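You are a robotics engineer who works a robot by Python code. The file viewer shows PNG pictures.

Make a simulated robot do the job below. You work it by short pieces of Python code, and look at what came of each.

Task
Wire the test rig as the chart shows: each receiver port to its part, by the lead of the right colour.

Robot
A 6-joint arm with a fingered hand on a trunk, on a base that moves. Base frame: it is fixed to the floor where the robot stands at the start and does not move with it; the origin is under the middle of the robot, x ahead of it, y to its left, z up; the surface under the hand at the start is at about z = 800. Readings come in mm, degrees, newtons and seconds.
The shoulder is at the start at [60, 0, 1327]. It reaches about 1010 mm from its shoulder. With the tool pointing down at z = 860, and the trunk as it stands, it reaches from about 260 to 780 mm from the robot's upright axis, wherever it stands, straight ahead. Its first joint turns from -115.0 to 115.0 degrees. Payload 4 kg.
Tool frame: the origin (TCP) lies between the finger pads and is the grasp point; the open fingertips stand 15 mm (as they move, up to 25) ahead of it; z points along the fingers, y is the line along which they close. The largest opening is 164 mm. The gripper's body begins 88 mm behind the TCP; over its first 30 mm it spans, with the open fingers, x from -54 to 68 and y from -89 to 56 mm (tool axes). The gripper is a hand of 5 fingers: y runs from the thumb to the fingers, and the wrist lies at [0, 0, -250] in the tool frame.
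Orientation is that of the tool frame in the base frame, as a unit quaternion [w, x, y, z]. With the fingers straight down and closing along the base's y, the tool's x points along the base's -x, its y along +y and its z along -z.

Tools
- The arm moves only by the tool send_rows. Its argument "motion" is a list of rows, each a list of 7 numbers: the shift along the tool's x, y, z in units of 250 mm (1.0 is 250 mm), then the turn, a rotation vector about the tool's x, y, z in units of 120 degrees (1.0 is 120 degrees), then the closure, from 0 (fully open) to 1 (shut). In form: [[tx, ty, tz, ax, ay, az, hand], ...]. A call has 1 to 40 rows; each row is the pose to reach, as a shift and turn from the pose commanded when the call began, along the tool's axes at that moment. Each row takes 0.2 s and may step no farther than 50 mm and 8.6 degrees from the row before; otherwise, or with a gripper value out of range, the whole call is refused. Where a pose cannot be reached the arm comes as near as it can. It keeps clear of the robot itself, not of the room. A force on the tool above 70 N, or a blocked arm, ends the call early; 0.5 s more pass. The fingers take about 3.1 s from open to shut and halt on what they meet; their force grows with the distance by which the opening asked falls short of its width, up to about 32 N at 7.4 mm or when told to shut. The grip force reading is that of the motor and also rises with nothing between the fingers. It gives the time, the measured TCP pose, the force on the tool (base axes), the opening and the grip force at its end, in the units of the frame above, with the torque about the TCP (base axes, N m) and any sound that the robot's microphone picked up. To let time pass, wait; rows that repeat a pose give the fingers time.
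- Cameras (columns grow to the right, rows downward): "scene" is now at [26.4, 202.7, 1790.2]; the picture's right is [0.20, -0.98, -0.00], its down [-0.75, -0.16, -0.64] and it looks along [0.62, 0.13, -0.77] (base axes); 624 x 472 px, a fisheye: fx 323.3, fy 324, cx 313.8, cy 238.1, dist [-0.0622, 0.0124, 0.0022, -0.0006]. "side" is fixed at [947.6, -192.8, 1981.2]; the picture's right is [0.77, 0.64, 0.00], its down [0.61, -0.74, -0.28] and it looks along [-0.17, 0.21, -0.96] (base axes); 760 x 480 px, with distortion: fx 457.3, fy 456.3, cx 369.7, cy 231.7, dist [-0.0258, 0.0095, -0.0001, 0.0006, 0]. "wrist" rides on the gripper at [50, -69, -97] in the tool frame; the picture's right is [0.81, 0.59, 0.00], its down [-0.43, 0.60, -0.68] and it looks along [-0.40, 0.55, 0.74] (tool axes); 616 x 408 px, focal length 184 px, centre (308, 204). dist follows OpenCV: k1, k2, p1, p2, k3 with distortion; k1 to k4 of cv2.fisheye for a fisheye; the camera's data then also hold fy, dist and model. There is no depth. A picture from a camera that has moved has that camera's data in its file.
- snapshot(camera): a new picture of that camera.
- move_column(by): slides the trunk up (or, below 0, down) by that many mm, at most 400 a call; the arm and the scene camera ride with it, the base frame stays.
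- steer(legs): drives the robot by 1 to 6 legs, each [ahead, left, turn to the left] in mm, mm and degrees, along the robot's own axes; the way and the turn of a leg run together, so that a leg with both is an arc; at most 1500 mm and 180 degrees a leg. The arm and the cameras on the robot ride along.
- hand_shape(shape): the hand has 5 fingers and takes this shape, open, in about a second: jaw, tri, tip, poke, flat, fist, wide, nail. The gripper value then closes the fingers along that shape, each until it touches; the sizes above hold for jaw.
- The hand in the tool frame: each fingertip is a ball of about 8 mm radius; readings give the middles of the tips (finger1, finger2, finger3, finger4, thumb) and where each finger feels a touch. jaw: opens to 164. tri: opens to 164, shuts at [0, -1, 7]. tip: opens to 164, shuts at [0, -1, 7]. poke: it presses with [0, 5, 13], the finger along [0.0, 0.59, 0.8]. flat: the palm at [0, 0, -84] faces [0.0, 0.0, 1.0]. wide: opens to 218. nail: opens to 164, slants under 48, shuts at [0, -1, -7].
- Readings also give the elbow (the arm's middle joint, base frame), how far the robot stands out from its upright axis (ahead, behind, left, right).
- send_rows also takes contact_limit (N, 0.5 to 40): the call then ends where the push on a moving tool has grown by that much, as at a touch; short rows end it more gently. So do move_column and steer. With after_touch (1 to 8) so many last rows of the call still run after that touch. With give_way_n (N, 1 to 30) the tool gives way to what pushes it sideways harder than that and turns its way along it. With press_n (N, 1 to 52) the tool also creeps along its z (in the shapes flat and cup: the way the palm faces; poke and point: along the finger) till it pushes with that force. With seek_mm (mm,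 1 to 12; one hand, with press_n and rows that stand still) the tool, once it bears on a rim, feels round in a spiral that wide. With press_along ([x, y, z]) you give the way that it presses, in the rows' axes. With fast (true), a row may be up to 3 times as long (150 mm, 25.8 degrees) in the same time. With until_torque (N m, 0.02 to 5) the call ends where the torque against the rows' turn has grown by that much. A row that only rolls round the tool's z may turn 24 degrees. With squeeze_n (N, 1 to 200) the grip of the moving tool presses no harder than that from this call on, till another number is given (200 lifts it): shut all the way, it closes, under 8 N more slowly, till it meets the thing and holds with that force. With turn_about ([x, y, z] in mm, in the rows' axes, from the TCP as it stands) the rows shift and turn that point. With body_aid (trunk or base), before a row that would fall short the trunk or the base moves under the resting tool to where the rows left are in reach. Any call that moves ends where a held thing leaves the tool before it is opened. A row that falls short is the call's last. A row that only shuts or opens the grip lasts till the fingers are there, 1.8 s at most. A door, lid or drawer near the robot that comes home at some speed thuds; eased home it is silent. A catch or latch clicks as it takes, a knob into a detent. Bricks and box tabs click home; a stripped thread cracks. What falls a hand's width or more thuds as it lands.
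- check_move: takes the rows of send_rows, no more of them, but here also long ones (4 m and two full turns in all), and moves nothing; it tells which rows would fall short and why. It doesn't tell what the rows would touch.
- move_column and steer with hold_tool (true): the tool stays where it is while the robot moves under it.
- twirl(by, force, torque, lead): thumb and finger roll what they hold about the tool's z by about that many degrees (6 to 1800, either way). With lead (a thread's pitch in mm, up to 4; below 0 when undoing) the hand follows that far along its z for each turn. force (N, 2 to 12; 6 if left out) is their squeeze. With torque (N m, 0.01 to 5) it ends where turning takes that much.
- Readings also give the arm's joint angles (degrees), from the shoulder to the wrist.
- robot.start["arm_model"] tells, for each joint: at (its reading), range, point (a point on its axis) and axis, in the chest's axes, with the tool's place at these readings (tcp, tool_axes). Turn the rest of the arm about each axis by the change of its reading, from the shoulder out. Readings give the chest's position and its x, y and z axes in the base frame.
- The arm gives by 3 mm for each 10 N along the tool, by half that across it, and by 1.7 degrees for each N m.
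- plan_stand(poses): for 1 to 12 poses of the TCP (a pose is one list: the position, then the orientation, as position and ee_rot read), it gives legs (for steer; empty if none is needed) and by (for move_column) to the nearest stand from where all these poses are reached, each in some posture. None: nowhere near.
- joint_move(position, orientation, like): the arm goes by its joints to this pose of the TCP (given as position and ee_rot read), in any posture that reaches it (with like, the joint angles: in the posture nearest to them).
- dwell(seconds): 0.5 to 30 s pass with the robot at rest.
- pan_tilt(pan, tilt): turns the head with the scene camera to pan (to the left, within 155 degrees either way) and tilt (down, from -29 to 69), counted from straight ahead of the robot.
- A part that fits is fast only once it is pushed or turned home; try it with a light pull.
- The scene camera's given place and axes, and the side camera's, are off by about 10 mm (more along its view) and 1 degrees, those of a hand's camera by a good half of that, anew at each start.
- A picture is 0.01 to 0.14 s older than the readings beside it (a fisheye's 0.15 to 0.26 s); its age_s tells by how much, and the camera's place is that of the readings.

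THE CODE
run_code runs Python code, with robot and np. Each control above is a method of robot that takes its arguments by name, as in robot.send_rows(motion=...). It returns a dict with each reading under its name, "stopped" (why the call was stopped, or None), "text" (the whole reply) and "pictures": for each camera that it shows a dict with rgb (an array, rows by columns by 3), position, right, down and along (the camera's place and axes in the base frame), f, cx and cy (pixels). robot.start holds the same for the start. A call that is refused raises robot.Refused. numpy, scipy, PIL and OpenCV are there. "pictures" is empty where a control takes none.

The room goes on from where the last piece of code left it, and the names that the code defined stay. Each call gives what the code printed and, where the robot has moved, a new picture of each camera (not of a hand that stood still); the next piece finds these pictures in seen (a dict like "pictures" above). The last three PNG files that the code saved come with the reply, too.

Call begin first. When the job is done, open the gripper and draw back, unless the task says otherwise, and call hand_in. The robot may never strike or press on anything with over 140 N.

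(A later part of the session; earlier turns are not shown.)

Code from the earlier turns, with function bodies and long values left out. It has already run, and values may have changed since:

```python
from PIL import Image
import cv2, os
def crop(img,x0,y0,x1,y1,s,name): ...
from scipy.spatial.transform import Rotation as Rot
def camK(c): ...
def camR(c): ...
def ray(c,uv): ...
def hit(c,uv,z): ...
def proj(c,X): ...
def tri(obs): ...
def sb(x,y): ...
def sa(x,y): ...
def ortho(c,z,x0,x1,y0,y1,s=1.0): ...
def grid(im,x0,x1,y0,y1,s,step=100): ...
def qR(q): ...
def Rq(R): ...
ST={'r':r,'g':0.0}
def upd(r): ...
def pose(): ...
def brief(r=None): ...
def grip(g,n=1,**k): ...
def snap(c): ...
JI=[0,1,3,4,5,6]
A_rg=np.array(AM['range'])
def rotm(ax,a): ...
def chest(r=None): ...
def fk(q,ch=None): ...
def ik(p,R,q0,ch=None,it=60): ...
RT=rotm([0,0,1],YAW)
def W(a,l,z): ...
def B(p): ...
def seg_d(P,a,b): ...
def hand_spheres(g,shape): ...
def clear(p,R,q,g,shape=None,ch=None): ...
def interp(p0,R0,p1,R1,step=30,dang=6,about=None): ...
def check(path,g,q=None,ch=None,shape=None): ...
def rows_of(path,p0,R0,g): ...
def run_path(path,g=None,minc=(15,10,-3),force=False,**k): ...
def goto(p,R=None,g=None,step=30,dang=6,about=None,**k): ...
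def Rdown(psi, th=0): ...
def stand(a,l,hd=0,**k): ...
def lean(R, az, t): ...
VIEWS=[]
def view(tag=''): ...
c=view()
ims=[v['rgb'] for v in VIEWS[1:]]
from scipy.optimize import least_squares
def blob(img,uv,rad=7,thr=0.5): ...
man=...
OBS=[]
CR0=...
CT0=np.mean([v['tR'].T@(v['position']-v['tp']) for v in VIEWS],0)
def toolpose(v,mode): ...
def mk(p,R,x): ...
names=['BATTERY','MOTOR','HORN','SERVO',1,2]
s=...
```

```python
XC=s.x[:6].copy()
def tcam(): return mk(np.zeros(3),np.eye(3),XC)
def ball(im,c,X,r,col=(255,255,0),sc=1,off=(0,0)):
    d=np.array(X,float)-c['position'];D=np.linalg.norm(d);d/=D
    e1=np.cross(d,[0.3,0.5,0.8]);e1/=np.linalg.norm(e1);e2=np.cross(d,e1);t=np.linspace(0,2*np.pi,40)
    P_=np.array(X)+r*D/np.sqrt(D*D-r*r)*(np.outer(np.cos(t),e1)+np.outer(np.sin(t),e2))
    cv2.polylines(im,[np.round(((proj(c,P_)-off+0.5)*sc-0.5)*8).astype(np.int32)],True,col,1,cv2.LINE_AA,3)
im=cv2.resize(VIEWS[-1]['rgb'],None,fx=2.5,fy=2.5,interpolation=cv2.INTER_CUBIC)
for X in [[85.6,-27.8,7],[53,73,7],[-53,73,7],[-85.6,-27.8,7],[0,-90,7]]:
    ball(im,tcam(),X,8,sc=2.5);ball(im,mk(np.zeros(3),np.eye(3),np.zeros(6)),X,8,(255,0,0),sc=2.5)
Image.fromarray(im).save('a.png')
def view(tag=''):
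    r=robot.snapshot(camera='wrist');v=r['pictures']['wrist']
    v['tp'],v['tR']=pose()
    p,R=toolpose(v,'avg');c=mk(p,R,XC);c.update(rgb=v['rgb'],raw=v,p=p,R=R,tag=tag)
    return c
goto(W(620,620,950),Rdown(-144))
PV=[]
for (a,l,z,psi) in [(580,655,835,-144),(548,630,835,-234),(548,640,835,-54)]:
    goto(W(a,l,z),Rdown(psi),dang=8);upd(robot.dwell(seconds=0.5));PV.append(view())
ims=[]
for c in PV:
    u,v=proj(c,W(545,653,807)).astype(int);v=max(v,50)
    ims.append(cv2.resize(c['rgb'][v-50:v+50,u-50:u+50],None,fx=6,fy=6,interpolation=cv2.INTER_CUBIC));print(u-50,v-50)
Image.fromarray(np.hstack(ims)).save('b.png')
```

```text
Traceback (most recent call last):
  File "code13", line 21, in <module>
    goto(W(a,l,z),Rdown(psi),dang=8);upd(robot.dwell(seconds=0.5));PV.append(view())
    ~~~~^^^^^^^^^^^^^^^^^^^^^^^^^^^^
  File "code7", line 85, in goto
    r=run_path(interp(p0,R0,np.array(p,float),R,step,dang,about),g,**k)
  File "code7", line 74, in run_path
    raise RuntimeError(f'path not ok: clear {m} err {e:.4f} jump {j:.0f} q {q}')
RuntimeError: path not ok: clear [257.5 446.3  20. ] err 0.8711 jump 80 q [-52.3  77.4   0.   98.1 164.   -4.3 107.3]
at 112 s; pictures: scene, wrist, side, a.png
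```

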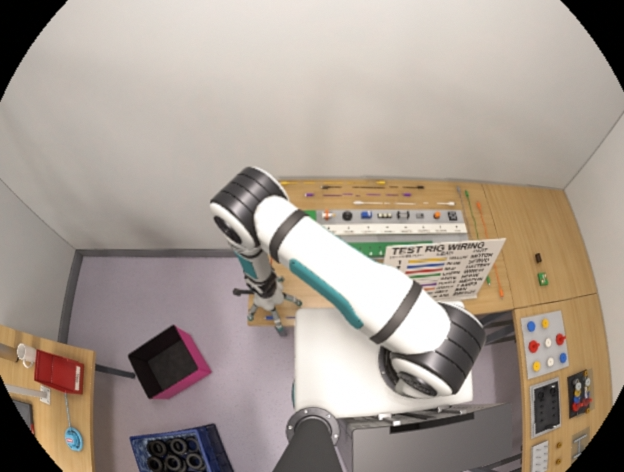

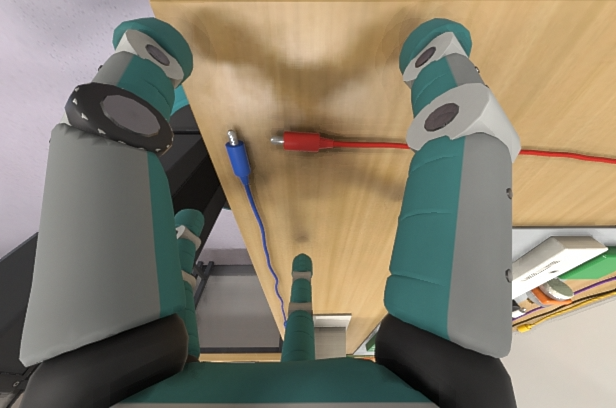

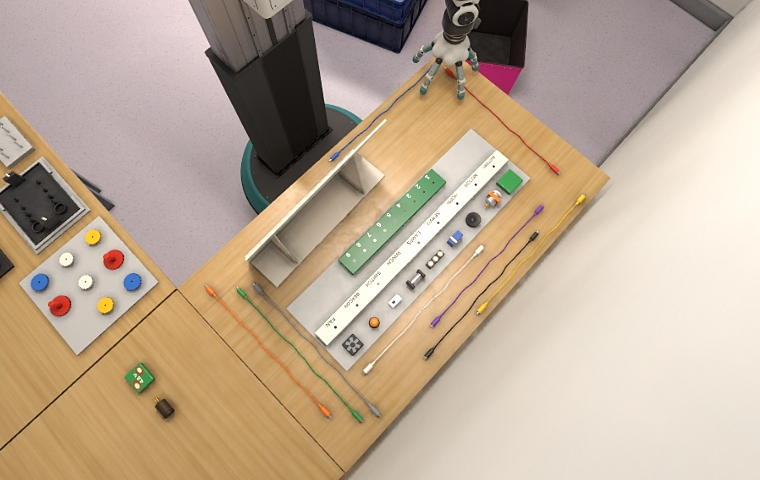

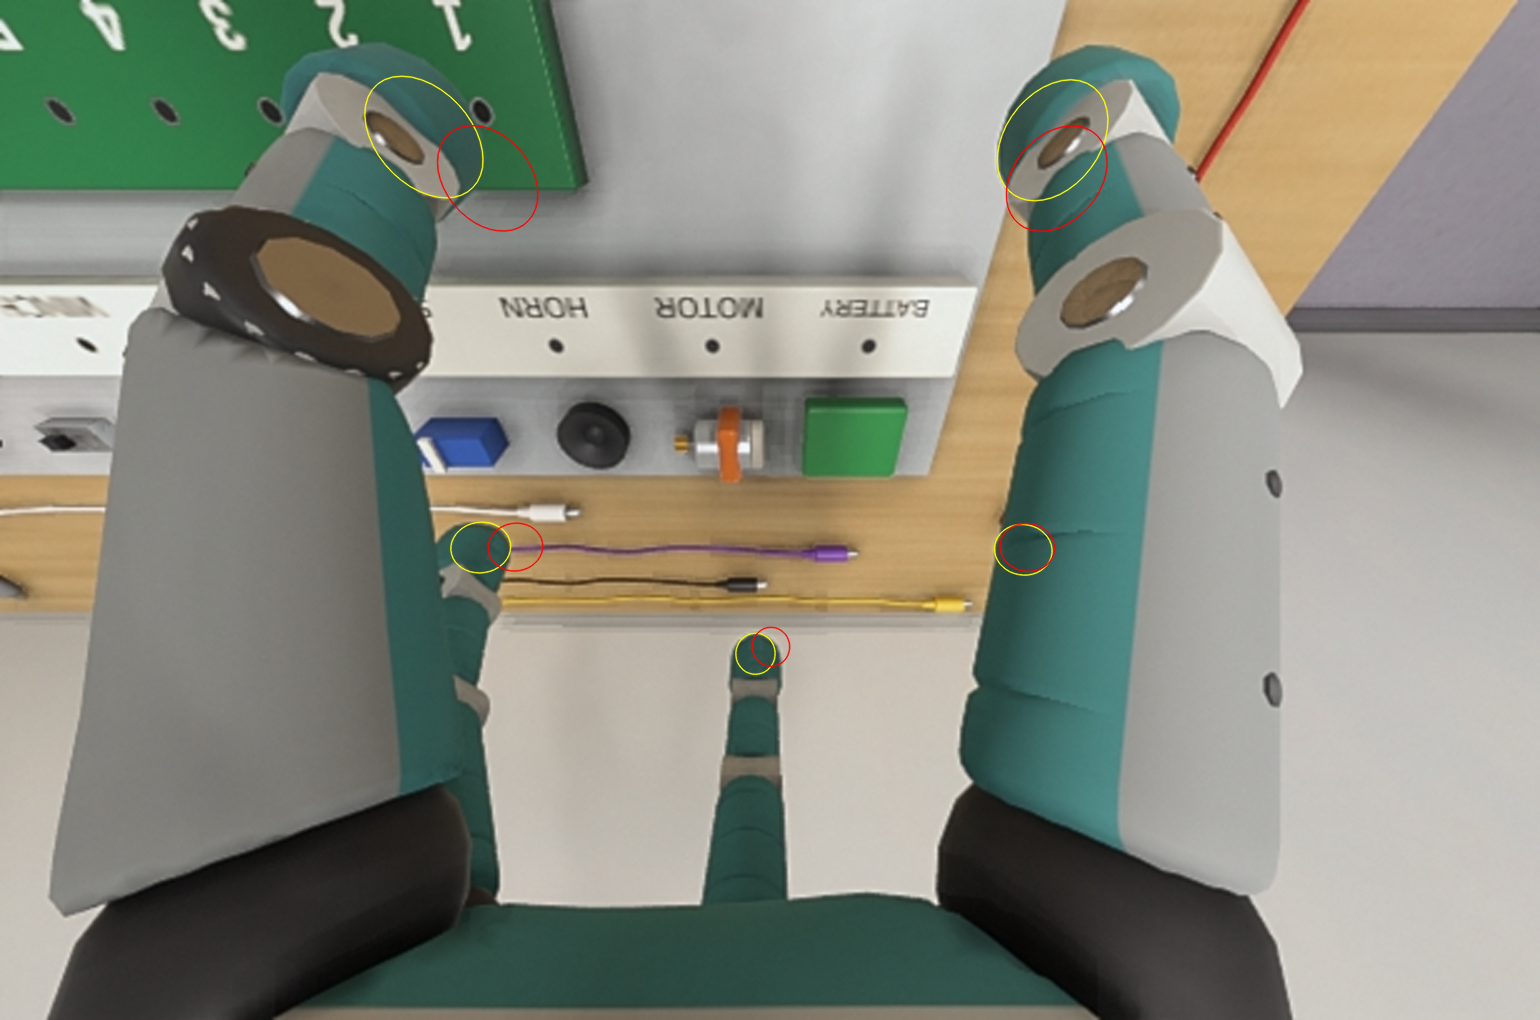

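```python
def zoom(c,X,h=50,sc=6):
    u,v=np.round(proj(c,X)).astype(int);u=int(np.clip(u,h,c['rgb'].shape[1]-h));v=int(np.clip(v,h,c['rgb'].shape[0]-h))
    return cv2.resize(c['rgb'][v-h:v+h,u-h:u+h],None,fx=sc,fy=sc,interpolation=cv2.INTER_CUBIC),np.array([u-h,v-h])
def bortho(c,z,a0,a1,l0,l1,s=1.0,step=None):
    As=a1-(np.arange(int((a1-a0)*s))+0.5)/s;Ls=l1-(np.arange(int((l1-l0)*s))+0.5)/s
    L,A=np.meshgrid(Ls,As);X=np.c_[A.ravel(),L.ravel(),np.full(A.size,z)]@RT.T
    uv=proj(c,X).astype(np.float32);uv[(X-c['position'])@c['along']<1]=-10;uv=uv.reshape(A.shape+(2,))
    im=cv2.remap(c['rgb'],uv[...,0],uv[...,1],cv2.INTER_CUBIC)
    if step:
        for a in range(int(np.ceil(a0/step)*step),int(a1),step):
            r=int((a1-a)*s);cv2.putText(im,str(a),(2,r+4),0,0.4,(255,0,255),1)
            for l in range(int(np.ceil(l0/step)*step),int(l1),step): cv2.drawMarker(im,(int((l1-l)*s),r),(255,0,255),cv2.MARKER_CROSS,4,1)
        for l in range(int(np.ceil(l0/step)*step),int(l1),step): cv2.putText(im,str(l),(int((l1-l)*s)-12,12),0,0.4,(255,0,255),1)
    return im
def show(ims,name='a.png',cols=None):
    cols=cols or len(ims);H=max(i.shape[0] for i in ims);Wd=max(i.shape[1] for i in ims)
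    rows=[]
    for k in range(0,len(ims),cols):
        rr=ims[k:k+cols];h=max(i.shape[0] for i in rr)
        rows.append(np.hstack([np.pad(i,((0,h-i.shape[0]),(0,4),(0,0))) for i in rr]))
    w=max(r.shape[1] for r in rows)
    Image.fromarray(np.vstack([np.pad(r,((0,4),(0,w-r.shape[1]),(0,0))) for r in rows])).save(name)
show([bortho(c,806.5,480,590,600,690,8,10) for c in PV])
show([zoom(c,W(530,650,807),50,7)[0] for c in PV],'b.png')
```

```text
at 112 s; pictures: a.png, b.png
```

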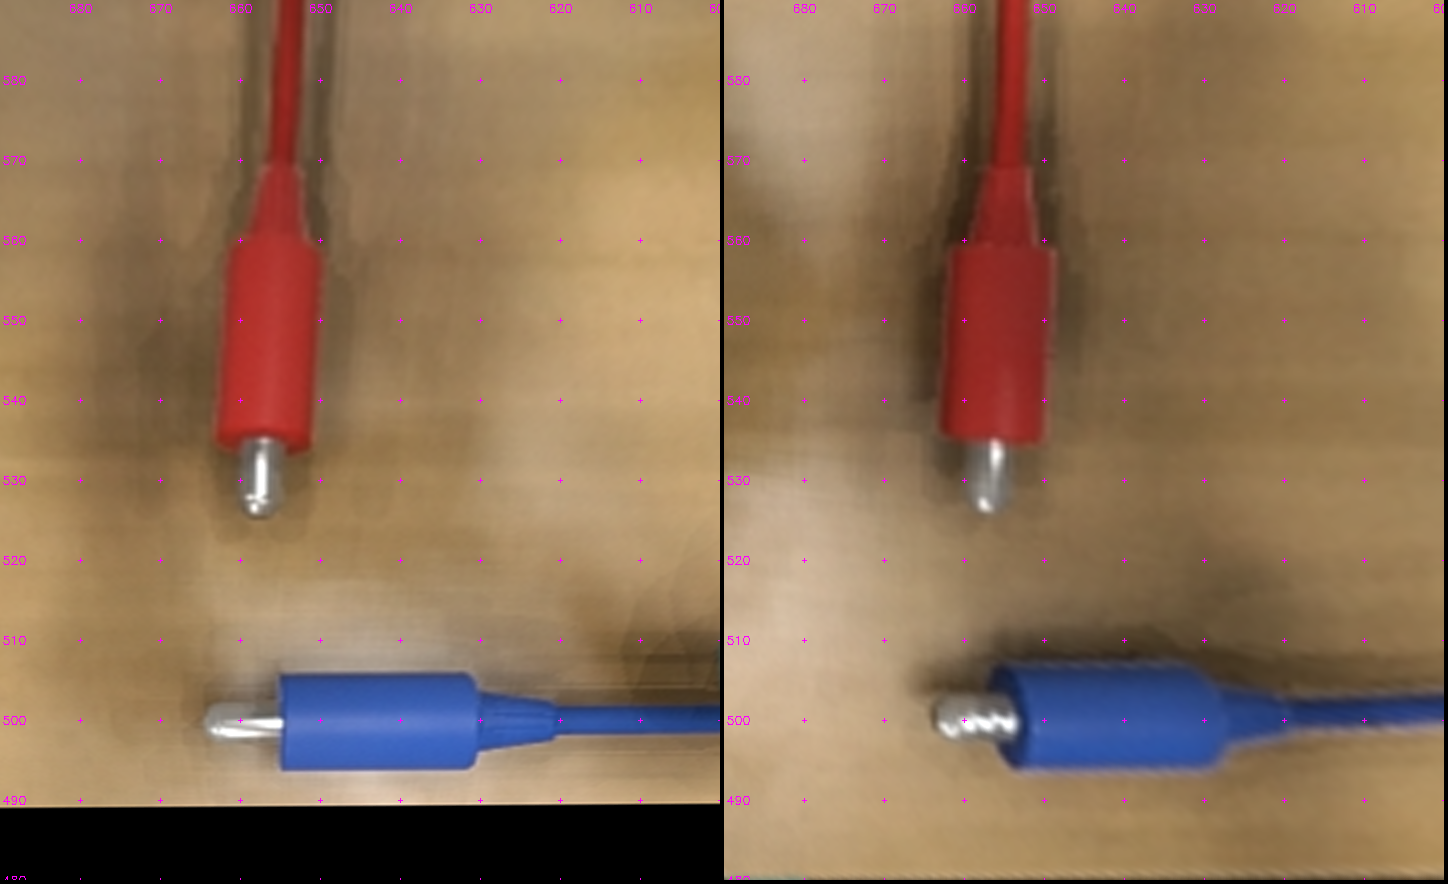

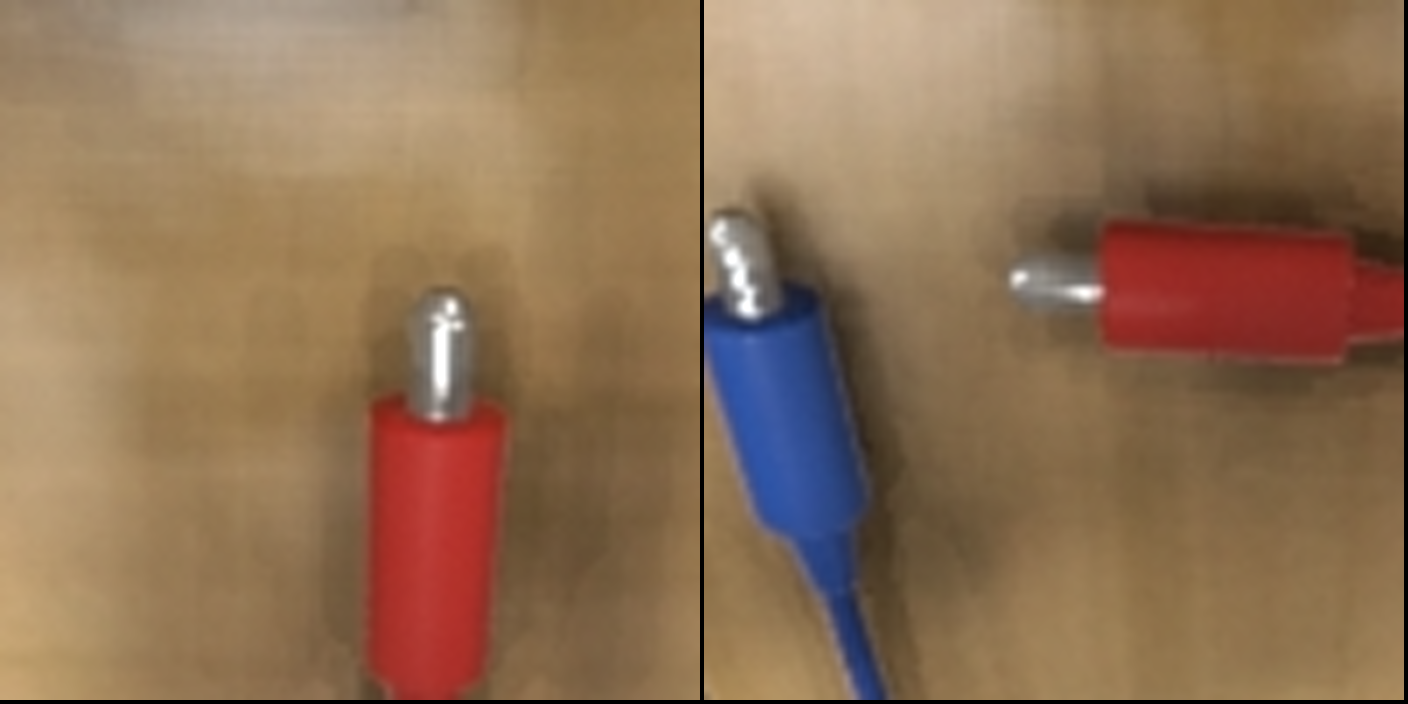

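```python
def ik_all(p,R,ch=None):
    ch=ch or chest();out=[]
    wp=ch[1].T@(p-R[:,2]*250-ch[0]);j1=-np.degrees(np.arctan2(wp[1],wp[0]-58.6))
    for j5,j6 in [(0,30),(0,-30),(90,40),(-90,40),(90,-40),(-90,-40)]:
        for j7 in (-100,100):
            q,e=ik(p,R,[j1,65,0,90,j5,j6,j7],ch,it=40)
            if e<1e-3 and not any(np.abs(q-o).max()<3 for o in out): out.append(q)
    return out
def margin(q): return float(np.minimum(q-A_rg[:,0],A_rg[:,1]-q)[JI].min())
def jpath(q0,q1,ch=None):
    q0=np.array(q0,float);q1=np.array(q1,float);n=4
    while True:
        ps=[fk(q0+(q1-q0)*i/n,ch)[:2] for i in range(n+1)]
        ds=max(np.linalg.norm(ps[i+1][0]-ps[i][0]) for i in range(n));da=max(np.degrees(Rot.from_matrix(ps[i][1].T@ps[i+1][1]).magnitude()) for i in range(n))
        k=max(ds/30,da/6.5,np.abs(q1-q0).max()/n/8)
        if k<=1: return ps[1:]
        n=int(np.ceil(n*k*1.02))
def plugsil(c,face,u):
    # outlines of body, pin and cone in picture c; face: middle of the body's front face; u: way of the pin
    e1=np.cross(u,[0.31,0.27,0.9]);e1/=np.linalg.norm(e1);e2=np.cross(u,e1);t=np.linspace(0,2*np.pi,24,endpoint=False)
    ring=lambda s,r: face+u*s+r*(np.outer(np.cos(t),e1)+np.outer(np.sin(t),e2))
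    return [cv2.convexHull(proj(c,np.vstack([ring(*x) for x in rs])).astype(np.float32)).reshape(-1,2) for rs in ([(0,6),(-24,6)],[(0,2.5),(7.5,2.5),(9.2,1.8),(10,0.3)],[(-24,3.6),(-34,2.2)])]
def drawplug(im,c,face,u,off,sc,col=(0,255,255)):
    for s_ in plugsil(c,face,u): cv2.polylines(im,[np.round(((s_-off+0.5)*sc-0.5)*8).astype(np.int32)],True,col,1,cv2.LINE_AA,3)
def udir(psi,el=0): 
    return RT@np.array([np.cos(np.radians(psi))*np.cos(np.radians(el)),np.sin(np.radians(psi))*np.cos(np.radians(el)),np.sin(np.radians(el))])
goto(W(600,630,930),Rdown(-144),dang=8)
goto(W(950,625,900),Rdown(-144),dang=8)
goto(W(985,625,850),Rdown(-144));upd(robot.dwell(seconds=0.5));c=view()
show([bortho(c,806,910,1010,580,680,8,10)])
for g in (0.85,0.95,1.0):
    grip(g,3);print(g,ST['r']['finger_gap'],ST['r']['finger_force'],ST['r']['fingertips'])
print(ST['r']['text'])
```

```text
Traceback (most recent call last):
  File "code15", line 29, in <module>
    goto(W(950,625,900),Rdown(-144),dang=8)
    ~~~~^^^^^^^^^^^^^^^^^^^^^^^^^^^^^^^^^^^
  File "code7", line 85, in goto
    r=run_path(interp(p0,R0,np.array(p,float),R,step,dang,about),g,**k)
  File "code7", line 74, in run_path
    raise RuntimeError(f'path not ok: clear {m} err {e:.4f} jump {j:.0f} q {q}')
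RuntimeError: path not ok: clear [206.8  52.   85. ] err 0.1181 jump 29 q [-25.9 107.9   0.    7.7   0.1  63.8 -10.4]
at 114 s; pictures: scene, wrist, side
```

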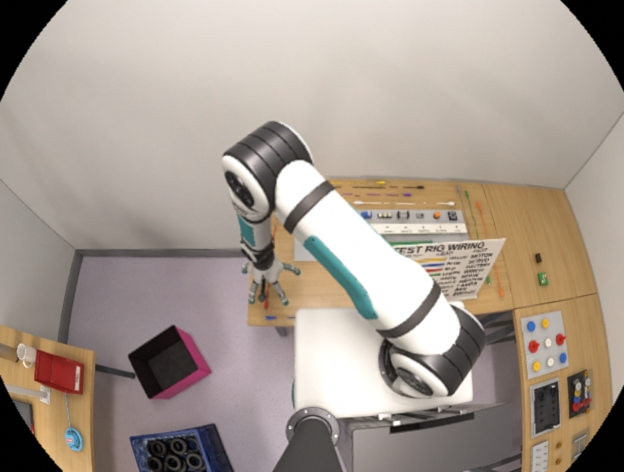

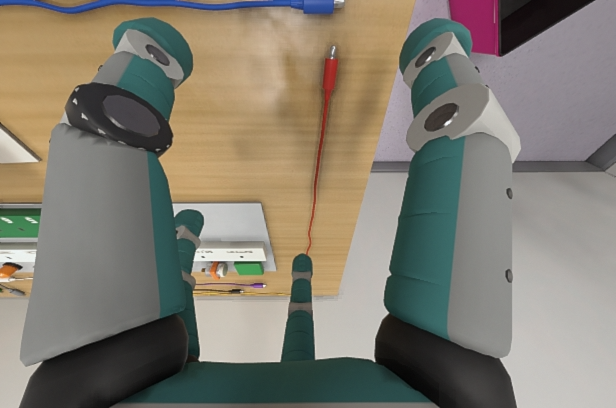

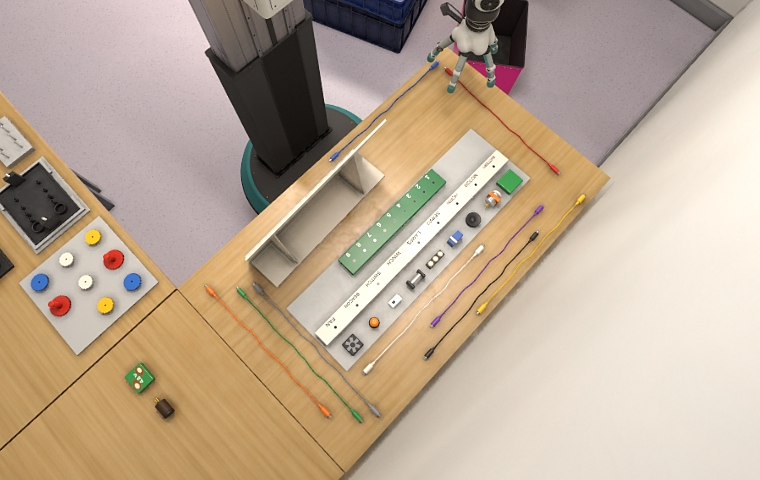

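```python
goto(W(680,480,1060),Rdown(-144))
upd(robot.move_column(by=-110))
stand(240,470)
goto(W(900,625,900),Rdown(-144),dang=8)
goto(W(975,625,850),Rdown(-144));upd(robot.dwell(seconds=0.5));c=view()
show([bortho(c,806,910,1010,580,680,8,10)])
for g in (0.85,0.95,1.0):
    grip(g,3);print(g,ST['r']['finger_gap'],ST['r']['finger_force'],ST['r']['fingertips'])
print(ST['r']['text'])
```

```text
stand [236.  464.8] 0.20000000000000018 None
0.85 24.5 0.0 [[17.5, -6.8, 5.3], [11.1, 16.5, 5.7], [-12.0, 16.1, 6.1], [-19.2, -5.2, 5.8], [-0.3, -19.9, 7.0]]
0.95 8.0 0.0 [[11.2, -3.8, 7.6], [7.7, 9.4, 7.1], [-7.6, 10.2, 7.4], [-12.0, -4.7, 7.0], [0.0, -10.7, 6.0]]
1.0 0.0 32.0 [[8.0, -1.6, 9.0], [4.5, 6.5, 9.3], [-3.8, 5.6, 8.4], [-7.2, -2.4, 9.5], [0.1, -6.5, 6.3]]
t: 130.2
position: [1027.5, 539.2, 849.4]
ee_rot: [0.002, 0.494, 0.869, 0.001]
wrist_force: [0.5, -0.2, -0.5]
mean force: [-0.05, -0.1, -0.12]
torque: [-0.02, 0.03, -0.02]
finger_gap: 0.0
finger_force: 32.0
shape: jaw
fingertips: [[8.0, -1.6, 9.0], [4.5, 6.5, 9.3], [-3.8, 5.6, 8.4], [-7.2, -2.4, 9.5], [0.1, -6.5, 6.3]]
joint angles: [-12.9, 85.4, 0.0, 43.6, 0.0, 50.6, -22.7]
elbow: [685.9, 490.0, 1326.2]
joints allow a turn about the tool's z of: [190.0, -150.0]
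trunk travel left (down, up): [-866.0, 124.0]
robot x, y, heading: [275.6, 442.5, -4.8]
stands out: [797.0, 331.0, 308.0, 321.0]
chest position: [280.1, 448.1, 1337.5]
chest axes: [[0.9964, -0.0842, -0.0024], [0.0842, 0.9965, -0.0015], [0.0025, 0.0013, 1.0]]
head pan, tilt: [-0.1, 62.0]
at 130 s; pictures: scene, wrist, side, a.png
```

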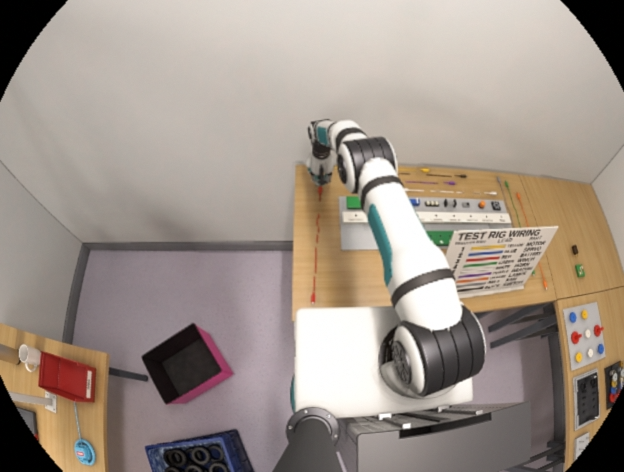

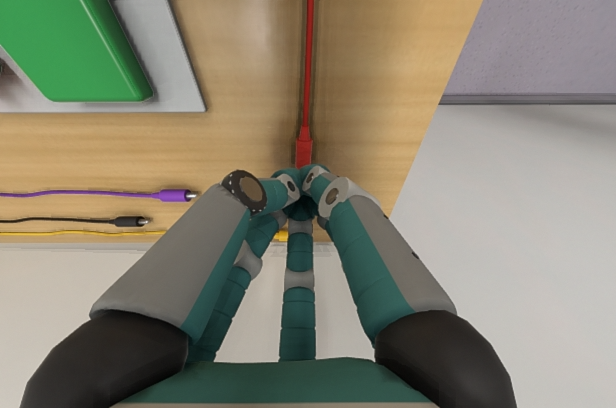

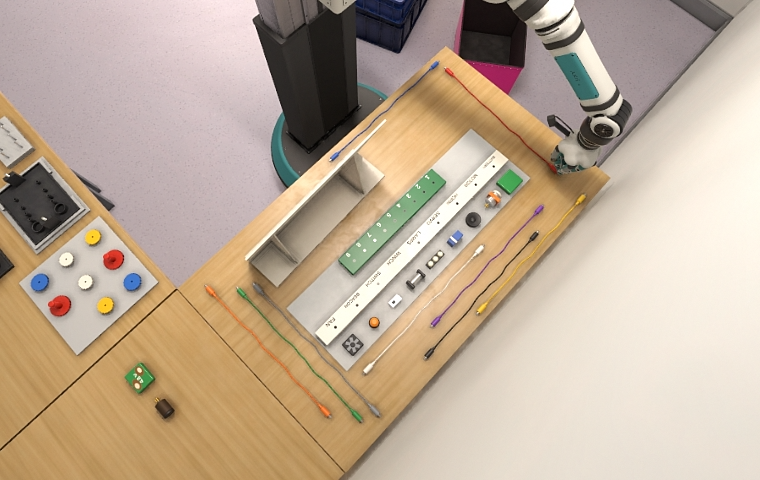

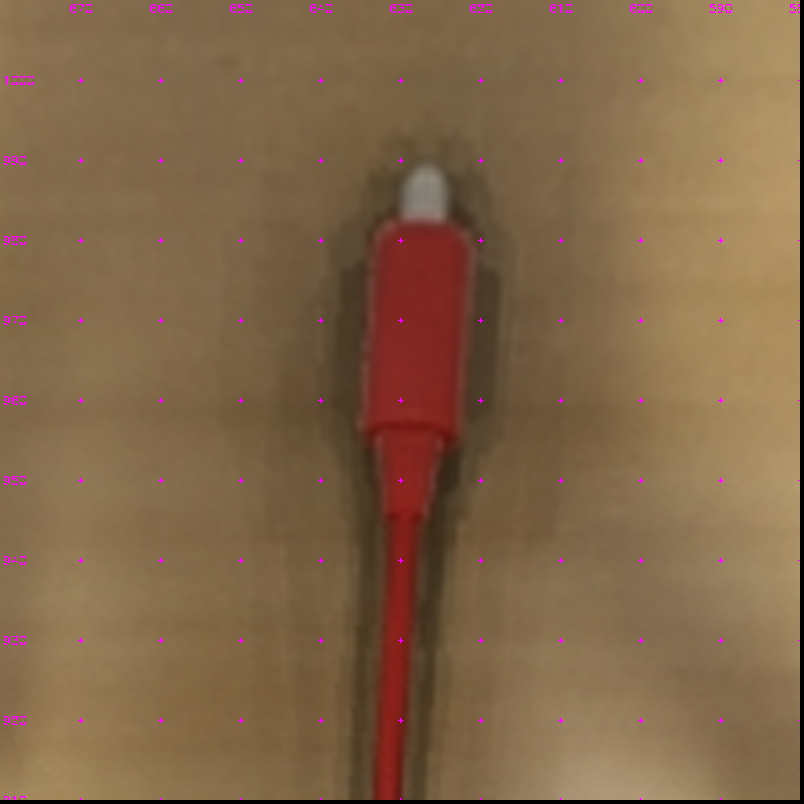

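```python
def rtip(g): return 90-82*g
def ppt(g,m=90,z=6.5): return np.array([0.809*rtip(g)*np.cos(np.radians(m)),0.809*rtip(g)*np.sin(np.radians(m)),z])
def gojoint(p,R,g=None,pick=None,minc=(15,10,5),dry=False,**k):
    q0=np.array(ST['r']['joint angles']);g=ST['g'] if g is None else g
    c=[]
    for q in ik_all(p,R):
        path=jpath(q0,q);m,e,j,qq=check(path,g)
        cost=np.abs(q-q0).sum()+20*max(0,12-margin(q))+(1e4 if (m<minc).any() or e>5e-3 else 0)
        c.append((cost,q,path,m))
    c.sort(key=lambda x:x[0])
    if dry or not c or c[0][0]>1e4:
        for x in c: print(int(x[0]),x[1],x[3])
        if dry: return
        raise RuntimeError('no way')
    r=run_path(c[pick or 0][2],g,minc=minc,**k)
    if r['stopped']: print('STOPPED',r['stopped'])
    return r
goto(W(880,625,950))
upd(robot.hand_shape(shape='tip'));grip(0.73,3)
face=W(979,627.3,806);u=udir(-3.5)
Rg=Rdown(-3.5,50);pin=face-18*u+[0,0,2]
gojoint(pin+[0,0,50]-Rg@ppt(0.73),Rg,dry=True)
```

```text
184 [ -19.1   71.5    0.    90.2 -147.8   33.7  -12.5] [272.1  40.3  49.7]
465 [-19.1  71.5   0.   90.2  32.3 -33.7 167.5] [306.8  43.8  38.6]
at 136 s; pictures: scene, wrist, side
```

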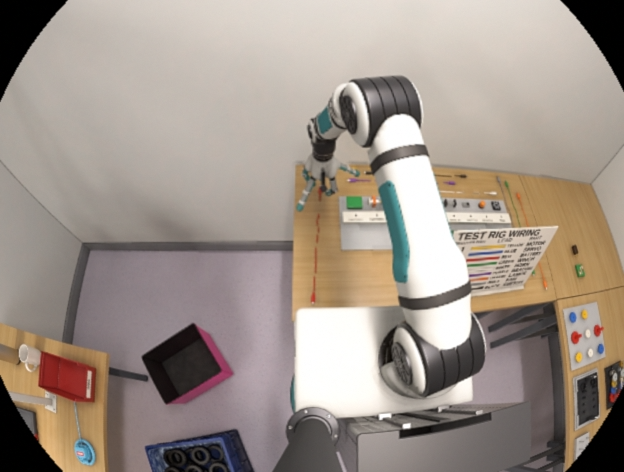

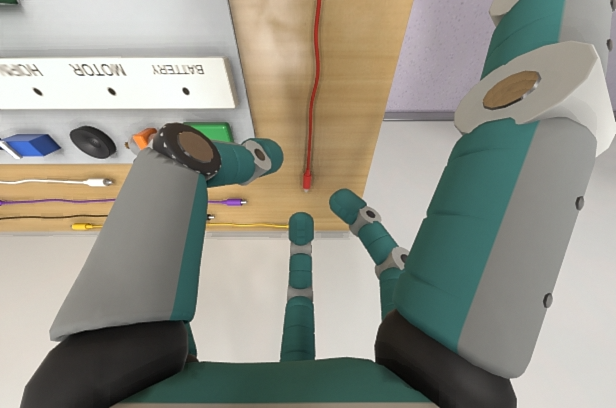

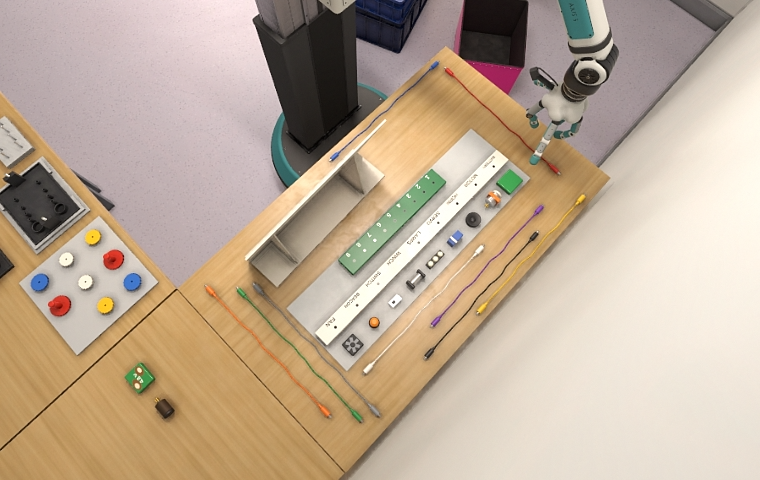

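```python
gojoint(pin+[0,0,50]-Rg@ppt(0.73),Rg);brief()
goto(pin+[0,0,12]-Rg@ppt(0.73),Rg,step=10);upd(robot.dwell(seconds=0.5));brief()
c1=view()
im,off=zoom(c1,face-10*u,60,6);drawplug(im,c1,face,u,off,6)
r=goto(pin+[0,0,-4]-Rg@ppt(0.73),Rg,step=1.5,contact_limit=2,minc=(15,10,-10));brief();print(r['text'])
p,R=pose();print('tips',B(np.array(r['fingertips'])@R.T+p))
c2=view();im2,off=zoom(c2,face-10*u,60,6);drawplug(im2,c2,face,u,off,6)
show([im,im2])
```

```text
t 141.1 p [1020.2, 540.3, 883.4] F [0.1, 0.3, -0.4] T [0.03, 0.05, 0.0] gap 44.4 ff 0.0 q [-19.4, 70.8, 0.0, 91.2, -147.2, 34.2, -12.8] stop None
   > joints allow a turn about the tool's z of: [180.0, -160.0]
t 143.1 p [1025.7, 540.0, 841.5] F [-0.6, -0.2, -0.1] T [0.03, 0.02, 0.0] gap 44.4 ff 0.1 q [-19.2, 77.4, 0.0, 84.9, -147.8, 34.4, -12.2] stop None
   > mean force: [0.53, -0.41, -0.2]
STOPPED stopped in row 9: the force on the tool changed by as much as was asked; the commanded pose now lies on the row's line, as far along as the tool got
t 145.4 p [1023.5, 540.5, 832.0] F [-0.2, 1.0, 1.0] T [0.05, 0.06, 0.01] gap 44.2 ff 0.1 q [-19.3, 78.7, 0.0, 83.9, -148.0, 34.7, -11.9] stop stopped in row 9: the force on the tool changed by as much as was asked; the commanded pose now lies on the row's line, as far along as the tool got
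   > touch: [-, [27.1, 43.7, -1.4], [-26.9, 43.9, -3.3], -, -]
   > joints allow a turn about the tool's z of: [180.0, -160.0]
   > stopped in row 9: the force on the tool changed by as much as was asked; the commanded pose now lies on the row's line, as far along as the tool got
t: 145.4
position: [1023.5, 540.5, 832.0]
ee_rot: [0.275, -0.59, 0.687, -0.322]
wrist_force: [-0.2, 1.0, 1.0]
torque: [0.05, 0.06, 0.01]
finger_gap: 44.2
finger_force: 0.1
shape: tip
fingertips: [[112.3, -36.0, -11.1], [17.8, 24.0, 6.8], [-17.3, 24.5, 6.8], [-112.8, -37.2, -11.3], [-0.1, -31.1, 7.1]]
touch: [-, [27.1, 43.7, -1.4], [-26.9, 43.9, -3.3], -, -]
joint angles: [-19.3, 78.7, 0.0, 83.9, -148.0, 34.7, -11.9]
elbow: [680.3, 530.3, 1369.3]
joints allow a turn about the tool's z of: [180.0, -160.0]
trunk travel left (down, up): [-866.0, 124.0]
robot x, y, heading: [275.6, 442.5, -4.8]
stands out: [772.0, 331.0, 308.0, 321.0]
chest position: [279.8, 448.1, 1338.6]
chest axes: [[0.9965, -0.0841, -0.0019], [0.0841, 0.9965, -0.0016], [0.002, 0.0015, 1.0]]
head pan, tilt: [-0.1, 62.0]
stopped in row 9: the force on the tool changed by as much as was asked; the commanded pose now lies on the row's line, as far along as the tool got
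tips [[979.7 514.7 867. ]
 [961.2 610.5 809.3]
 [963.2 645.5 808.8]
 [995.  739.3 867.6]
 [997.8 626.1 851.3]]
at 145 s; pictures: scene, wrist, side, a.png
```

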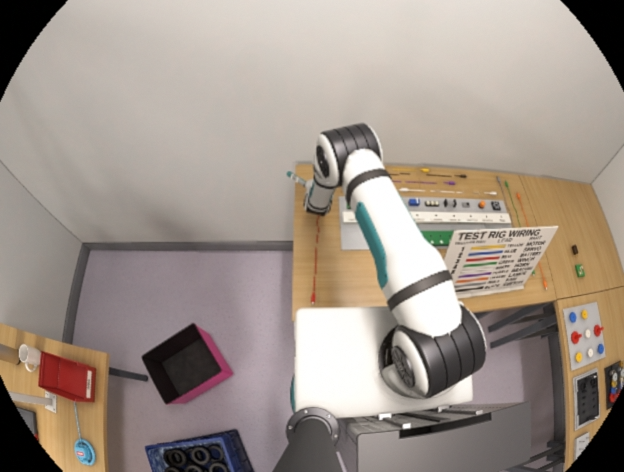

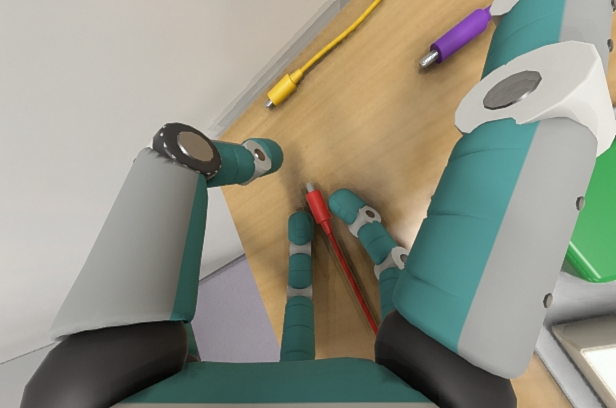

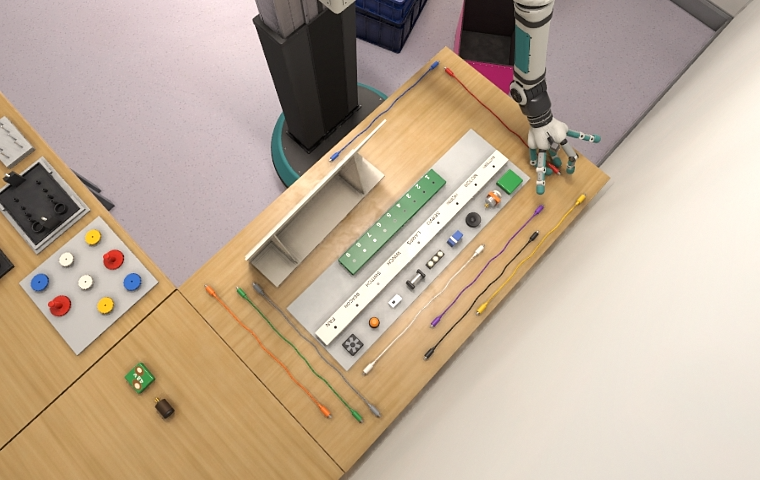

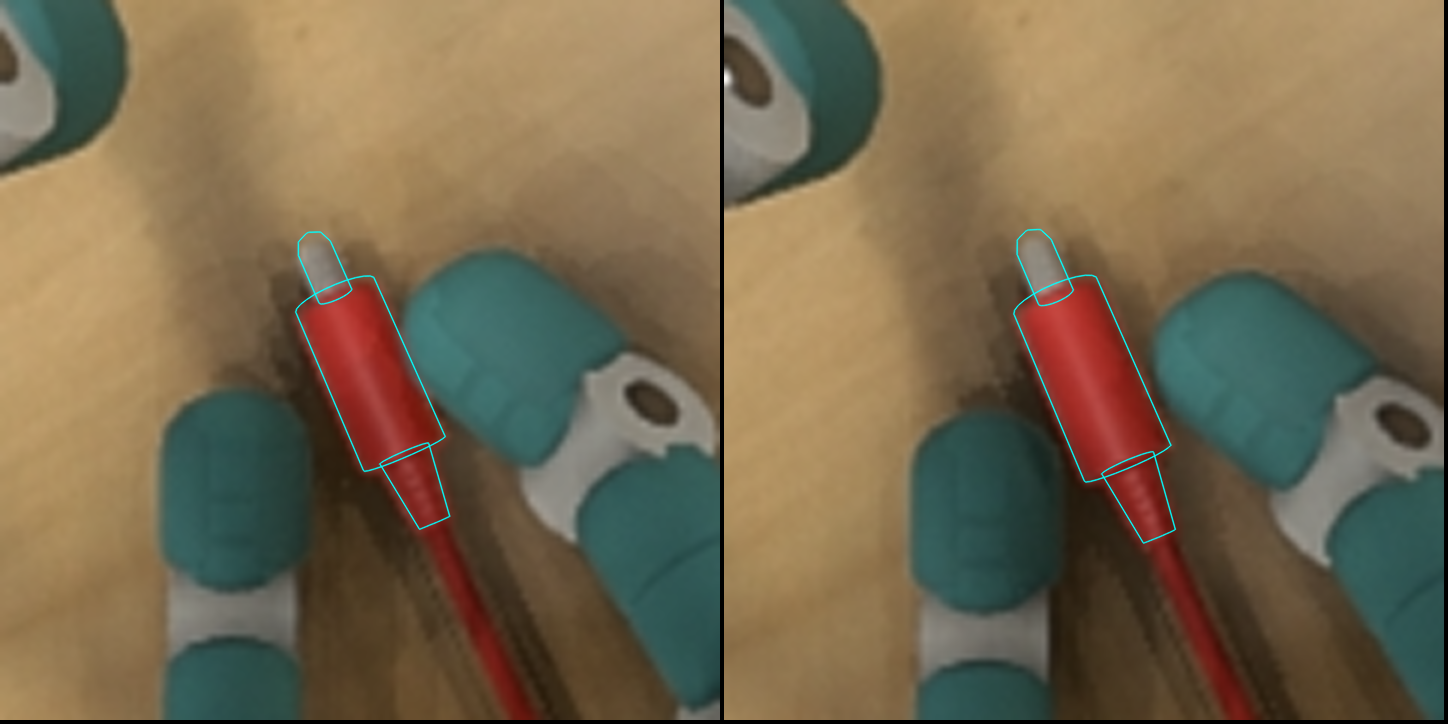

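```python
def tips(r=None):
    r=r or ST['r'];print('gap',r['finger_gap'],'ff',r['finger_force'],'F',r['wrist_force'],'tips',r['fingertips'],'touch',r.get('touch'),'stop',r['stopped'])
g0=0.73
rows=[]
for g in np.linspace(0.74,0.81,8):
    d=ppt(g0)-ppt(g);rows.append([0,float(d[1]/250),0,0,0,0,float(g)])
upd(robot.send_rows(motion=rows));ST['g']=0.81;tips()
ims=[zoom(view(),face-10*u,60,5)[0]]
for g in (0.85,0.9,1.0):
    grip(g,3,squeeze_n=15);tips();ims.append(zoom(view(),face-10*u,60,5)[0])
show(ims,cols=2)
```

```text
gap 29.6 ff 0.1 F [0.0, 0.2, 2.8] tips [[111.9, -35.6, -11.2], [13.4, 18.2, 6.1], [-14.2, 18.4, 6.2], [-112.2, -36.0, -10.9], [0.2, -23.2, 7.1]] touch [None, [23.4, 38.8, -2.2], [-22.9, 37.7, -2.0], None, None] stop None
gap 23.6 ff 0.0 F [0.3, 0.2, 2.5] tips [[112.2, -36.0, -10.0], [13.0, 19.4, 8.3], [-13.8, 17.8, 8.4], [-112.1, -36.1, -9.8], [-0.6, -21.0, 7.0]] touch [None, [10.1, 24.9, 10.5], [-11.1, 25.2, 12.0], None, None] stop None
gap 17.4 ff 0.1 F [-0.8, -0.5, 0.5] tips [[110.5, -36.0, -9.6], [11.5, 15.6, 8.4], [-12.4, 15.3, 8.7], [-111.6, -37.5, -10.4], [0.3, -16.2, 5.4]] touch [None, [6.2, 17.7, 9.5], [-6.7, 17.1, 9.1], None, None] stop stopped in row 3: the held thing left the tool; the commanded pose is now the measured one
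gap 0.0 ff 14.8 F [-0.5, -0.2, -0.3] tips [[101.2, -32.6, -0.9], [8.5, 4.9, 8.5], [-7.4, 5.4, 10.5], [-103.2, -33.6, -1.9], [-0.1, 0.5, 3.4]] touch None stop None
at 153 s; pictures: scene, wrist, side, a.png
```

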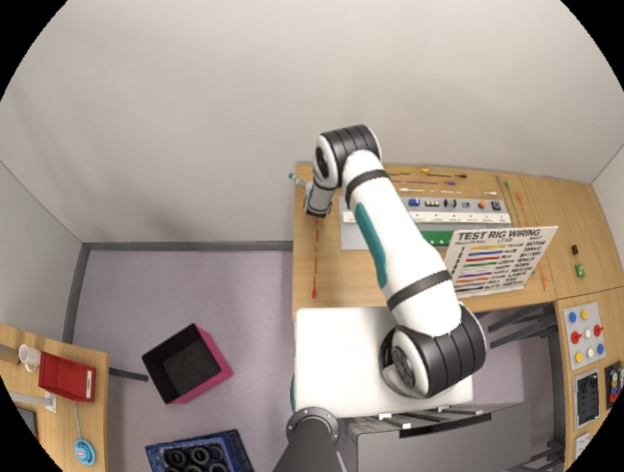

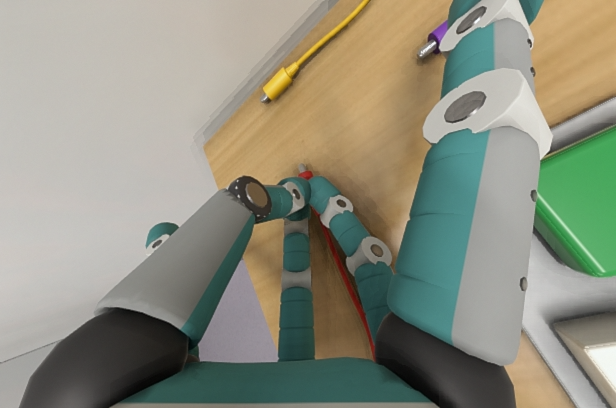

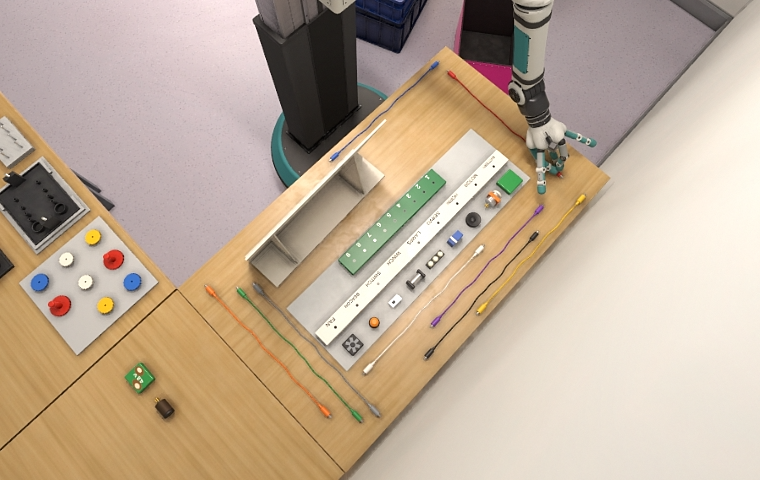

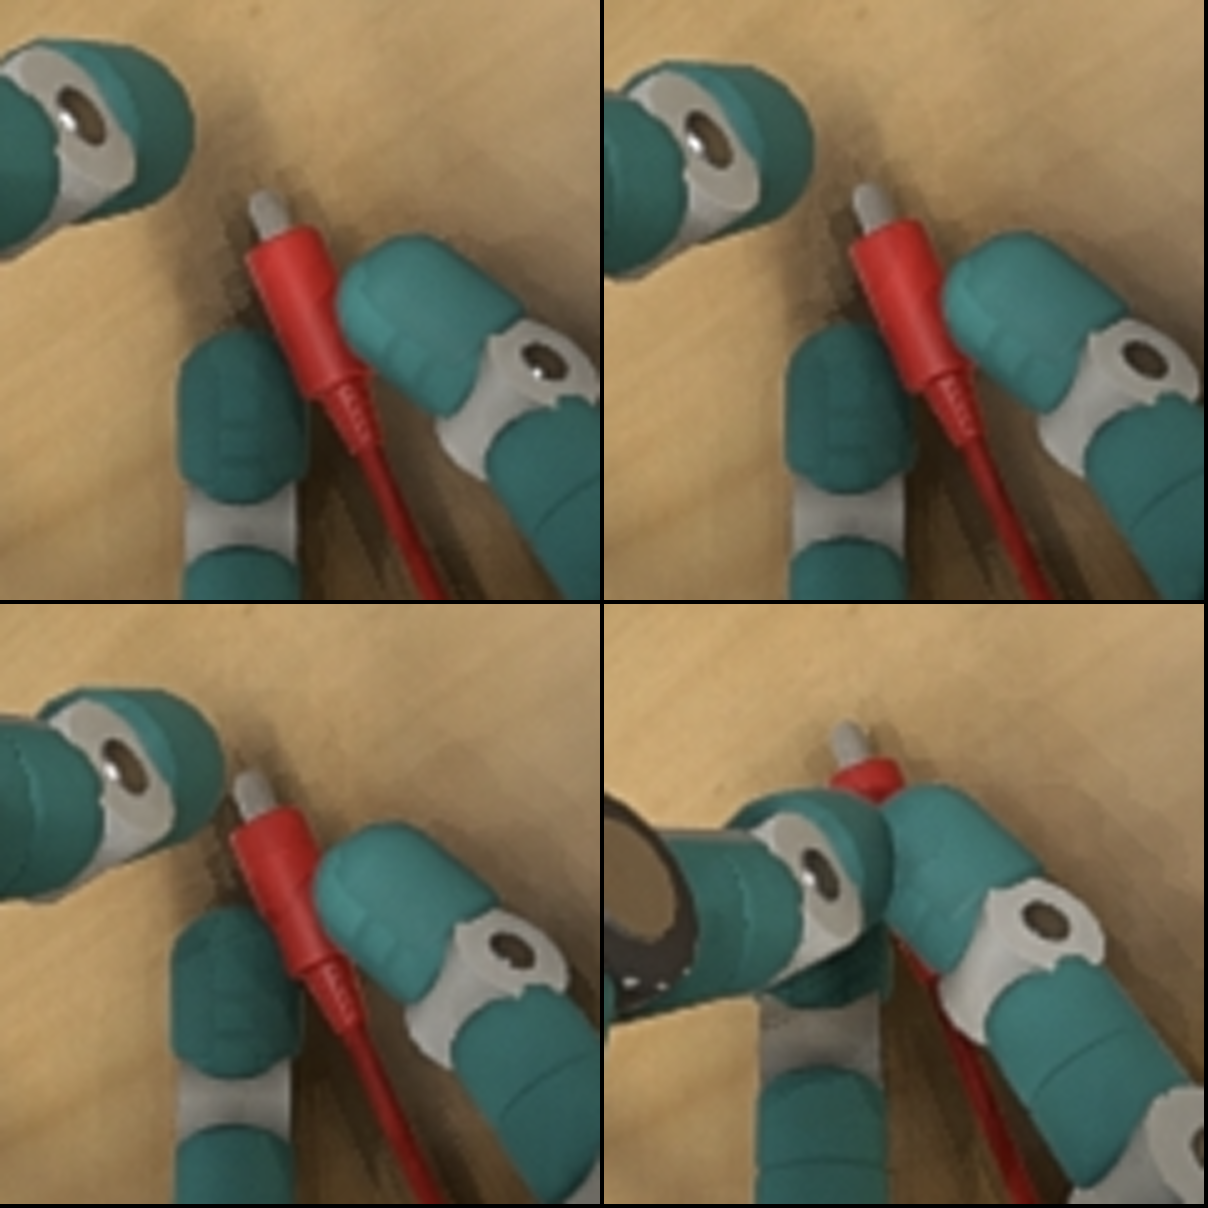

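```python
p,R=pose();goto(p+[0,0,25],R,step=8);grip(0.70,3,squeeze_n=200)
from scipy.optimize import minimize
from scipy.ndimage import map_coordinates
def edge_samples(c,face,u):
    S=plugsil(c,face,u);P_=[];N=[];Wt=[]
    for k,s_ in enumerate(S):
        s_=s_.astype(float);cen=s_.mean(0);n=len(s_)
        seg=np.roll(s_,-1,0)-s_;L=np.linalg.norm(seg,axis=1);cum=np.r_[0,np.cumsum(L)]
        m=[60,20,16][k];t=(np.arange(m)+0.5)/m*cum[-1];i=np.clip(np.searchsorted(cum,t)-1,0,n-1)
        pt=s_[i]+seg[i]*((t-cum[i])/np.maximum(L[i],1e-6))[:,None];nn=np.c_[seg[i,1],-seg[i,0]]/np.maximum(L[i],1e-6)[:,None]
        nn*=np.sign(((pt-cen)*nn).sum(1))[:,None]
        P_.append(pt);N.append(nn);Wt.append(np.full(m,[1,0.7,0.4][k]))
    return np.vstack(P_),np.vstack(N),np.concatenate(Wt)
def feat(img):
    f=img.astype(np.float32)+12;s=f.sum(2,keepdims=True)
    return np.dstack([f/s*3,0.25*np.log(s)])
def samp(F,uv): return np.stack([map_coordinates(F[...,k],[uv[:,1],uv[:,0]],order=1,mode='nearest') for k in range(F.shape[2])],1)
def score(c,F,face,u,d):
    pt,nn,w=edge_samples(c,face,u)
    a=samp(F,pt-d*nn);b=samp(F,pt+d*nn);ref=np.median(a[:60],0)
    e=np.linalg.norm(a-b,axis=1)
    eb=np.linalg.norm(b-ref,axis=1)-np.linalg.norm(a-ref,axis=1)
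    e[:60]=0.5*(e[:60]+eb[:60])
    return float((np.minimum(e,0.5)*w).sum()/w.sum())
def fitflat(c,a,l,psi,z=806,rng=4,drng=8):
    F=feat(c['rgb']);Fs=cv2.GaussianBlur(F,(0,0),1.2)
    f=lambda x,F,d:-score(c,F,W(x[0],x[1],z)+12*udir(x[2]),udir(x[2]),d)
    m=B(W(a,l,z)-12*udir(psi))
    G=[(m[0]+i,m[1]+j,psi+k) for i in np.arange(-rng,rng+.1,2) for j in np.arange(-rng,rng+.1,2) for k in np.arange(-drng,drng+.1,8)]
    x=np.array(min(G,key=lambda x:f(x,Fs,2.0)))
    for FF,d in ((Fs,2.0),(F,1.0)):
        s_=minimize(f,x,args=(FF,d),method='Nelder-Mead',options=dict(initial_simplex=x+np.vstack([np.zeros(3),np.diag([1,1,3])]),xatol=0.05,fatol=1e-4));x=s_.x
    return W(x[0],x[1],z)+12*udir(x[2]),x[2],-s_.fun
upd(robot.dwell(seconds=0.5));c=view()
face,psi,sc=fitflat(c,990,627,-3.5,rng=8);u=udir(psi);print(B(face),psi,sc)
im,off=zoom(c,face-10*u,60,6);drawplug(im,c,face,u,off,6);show([im])
```

```text
[990.2 624.2 806. ] -6.105141791275951 0.33956263536374215
at 156 s; pictures: scene, wrist, side, a.png
```

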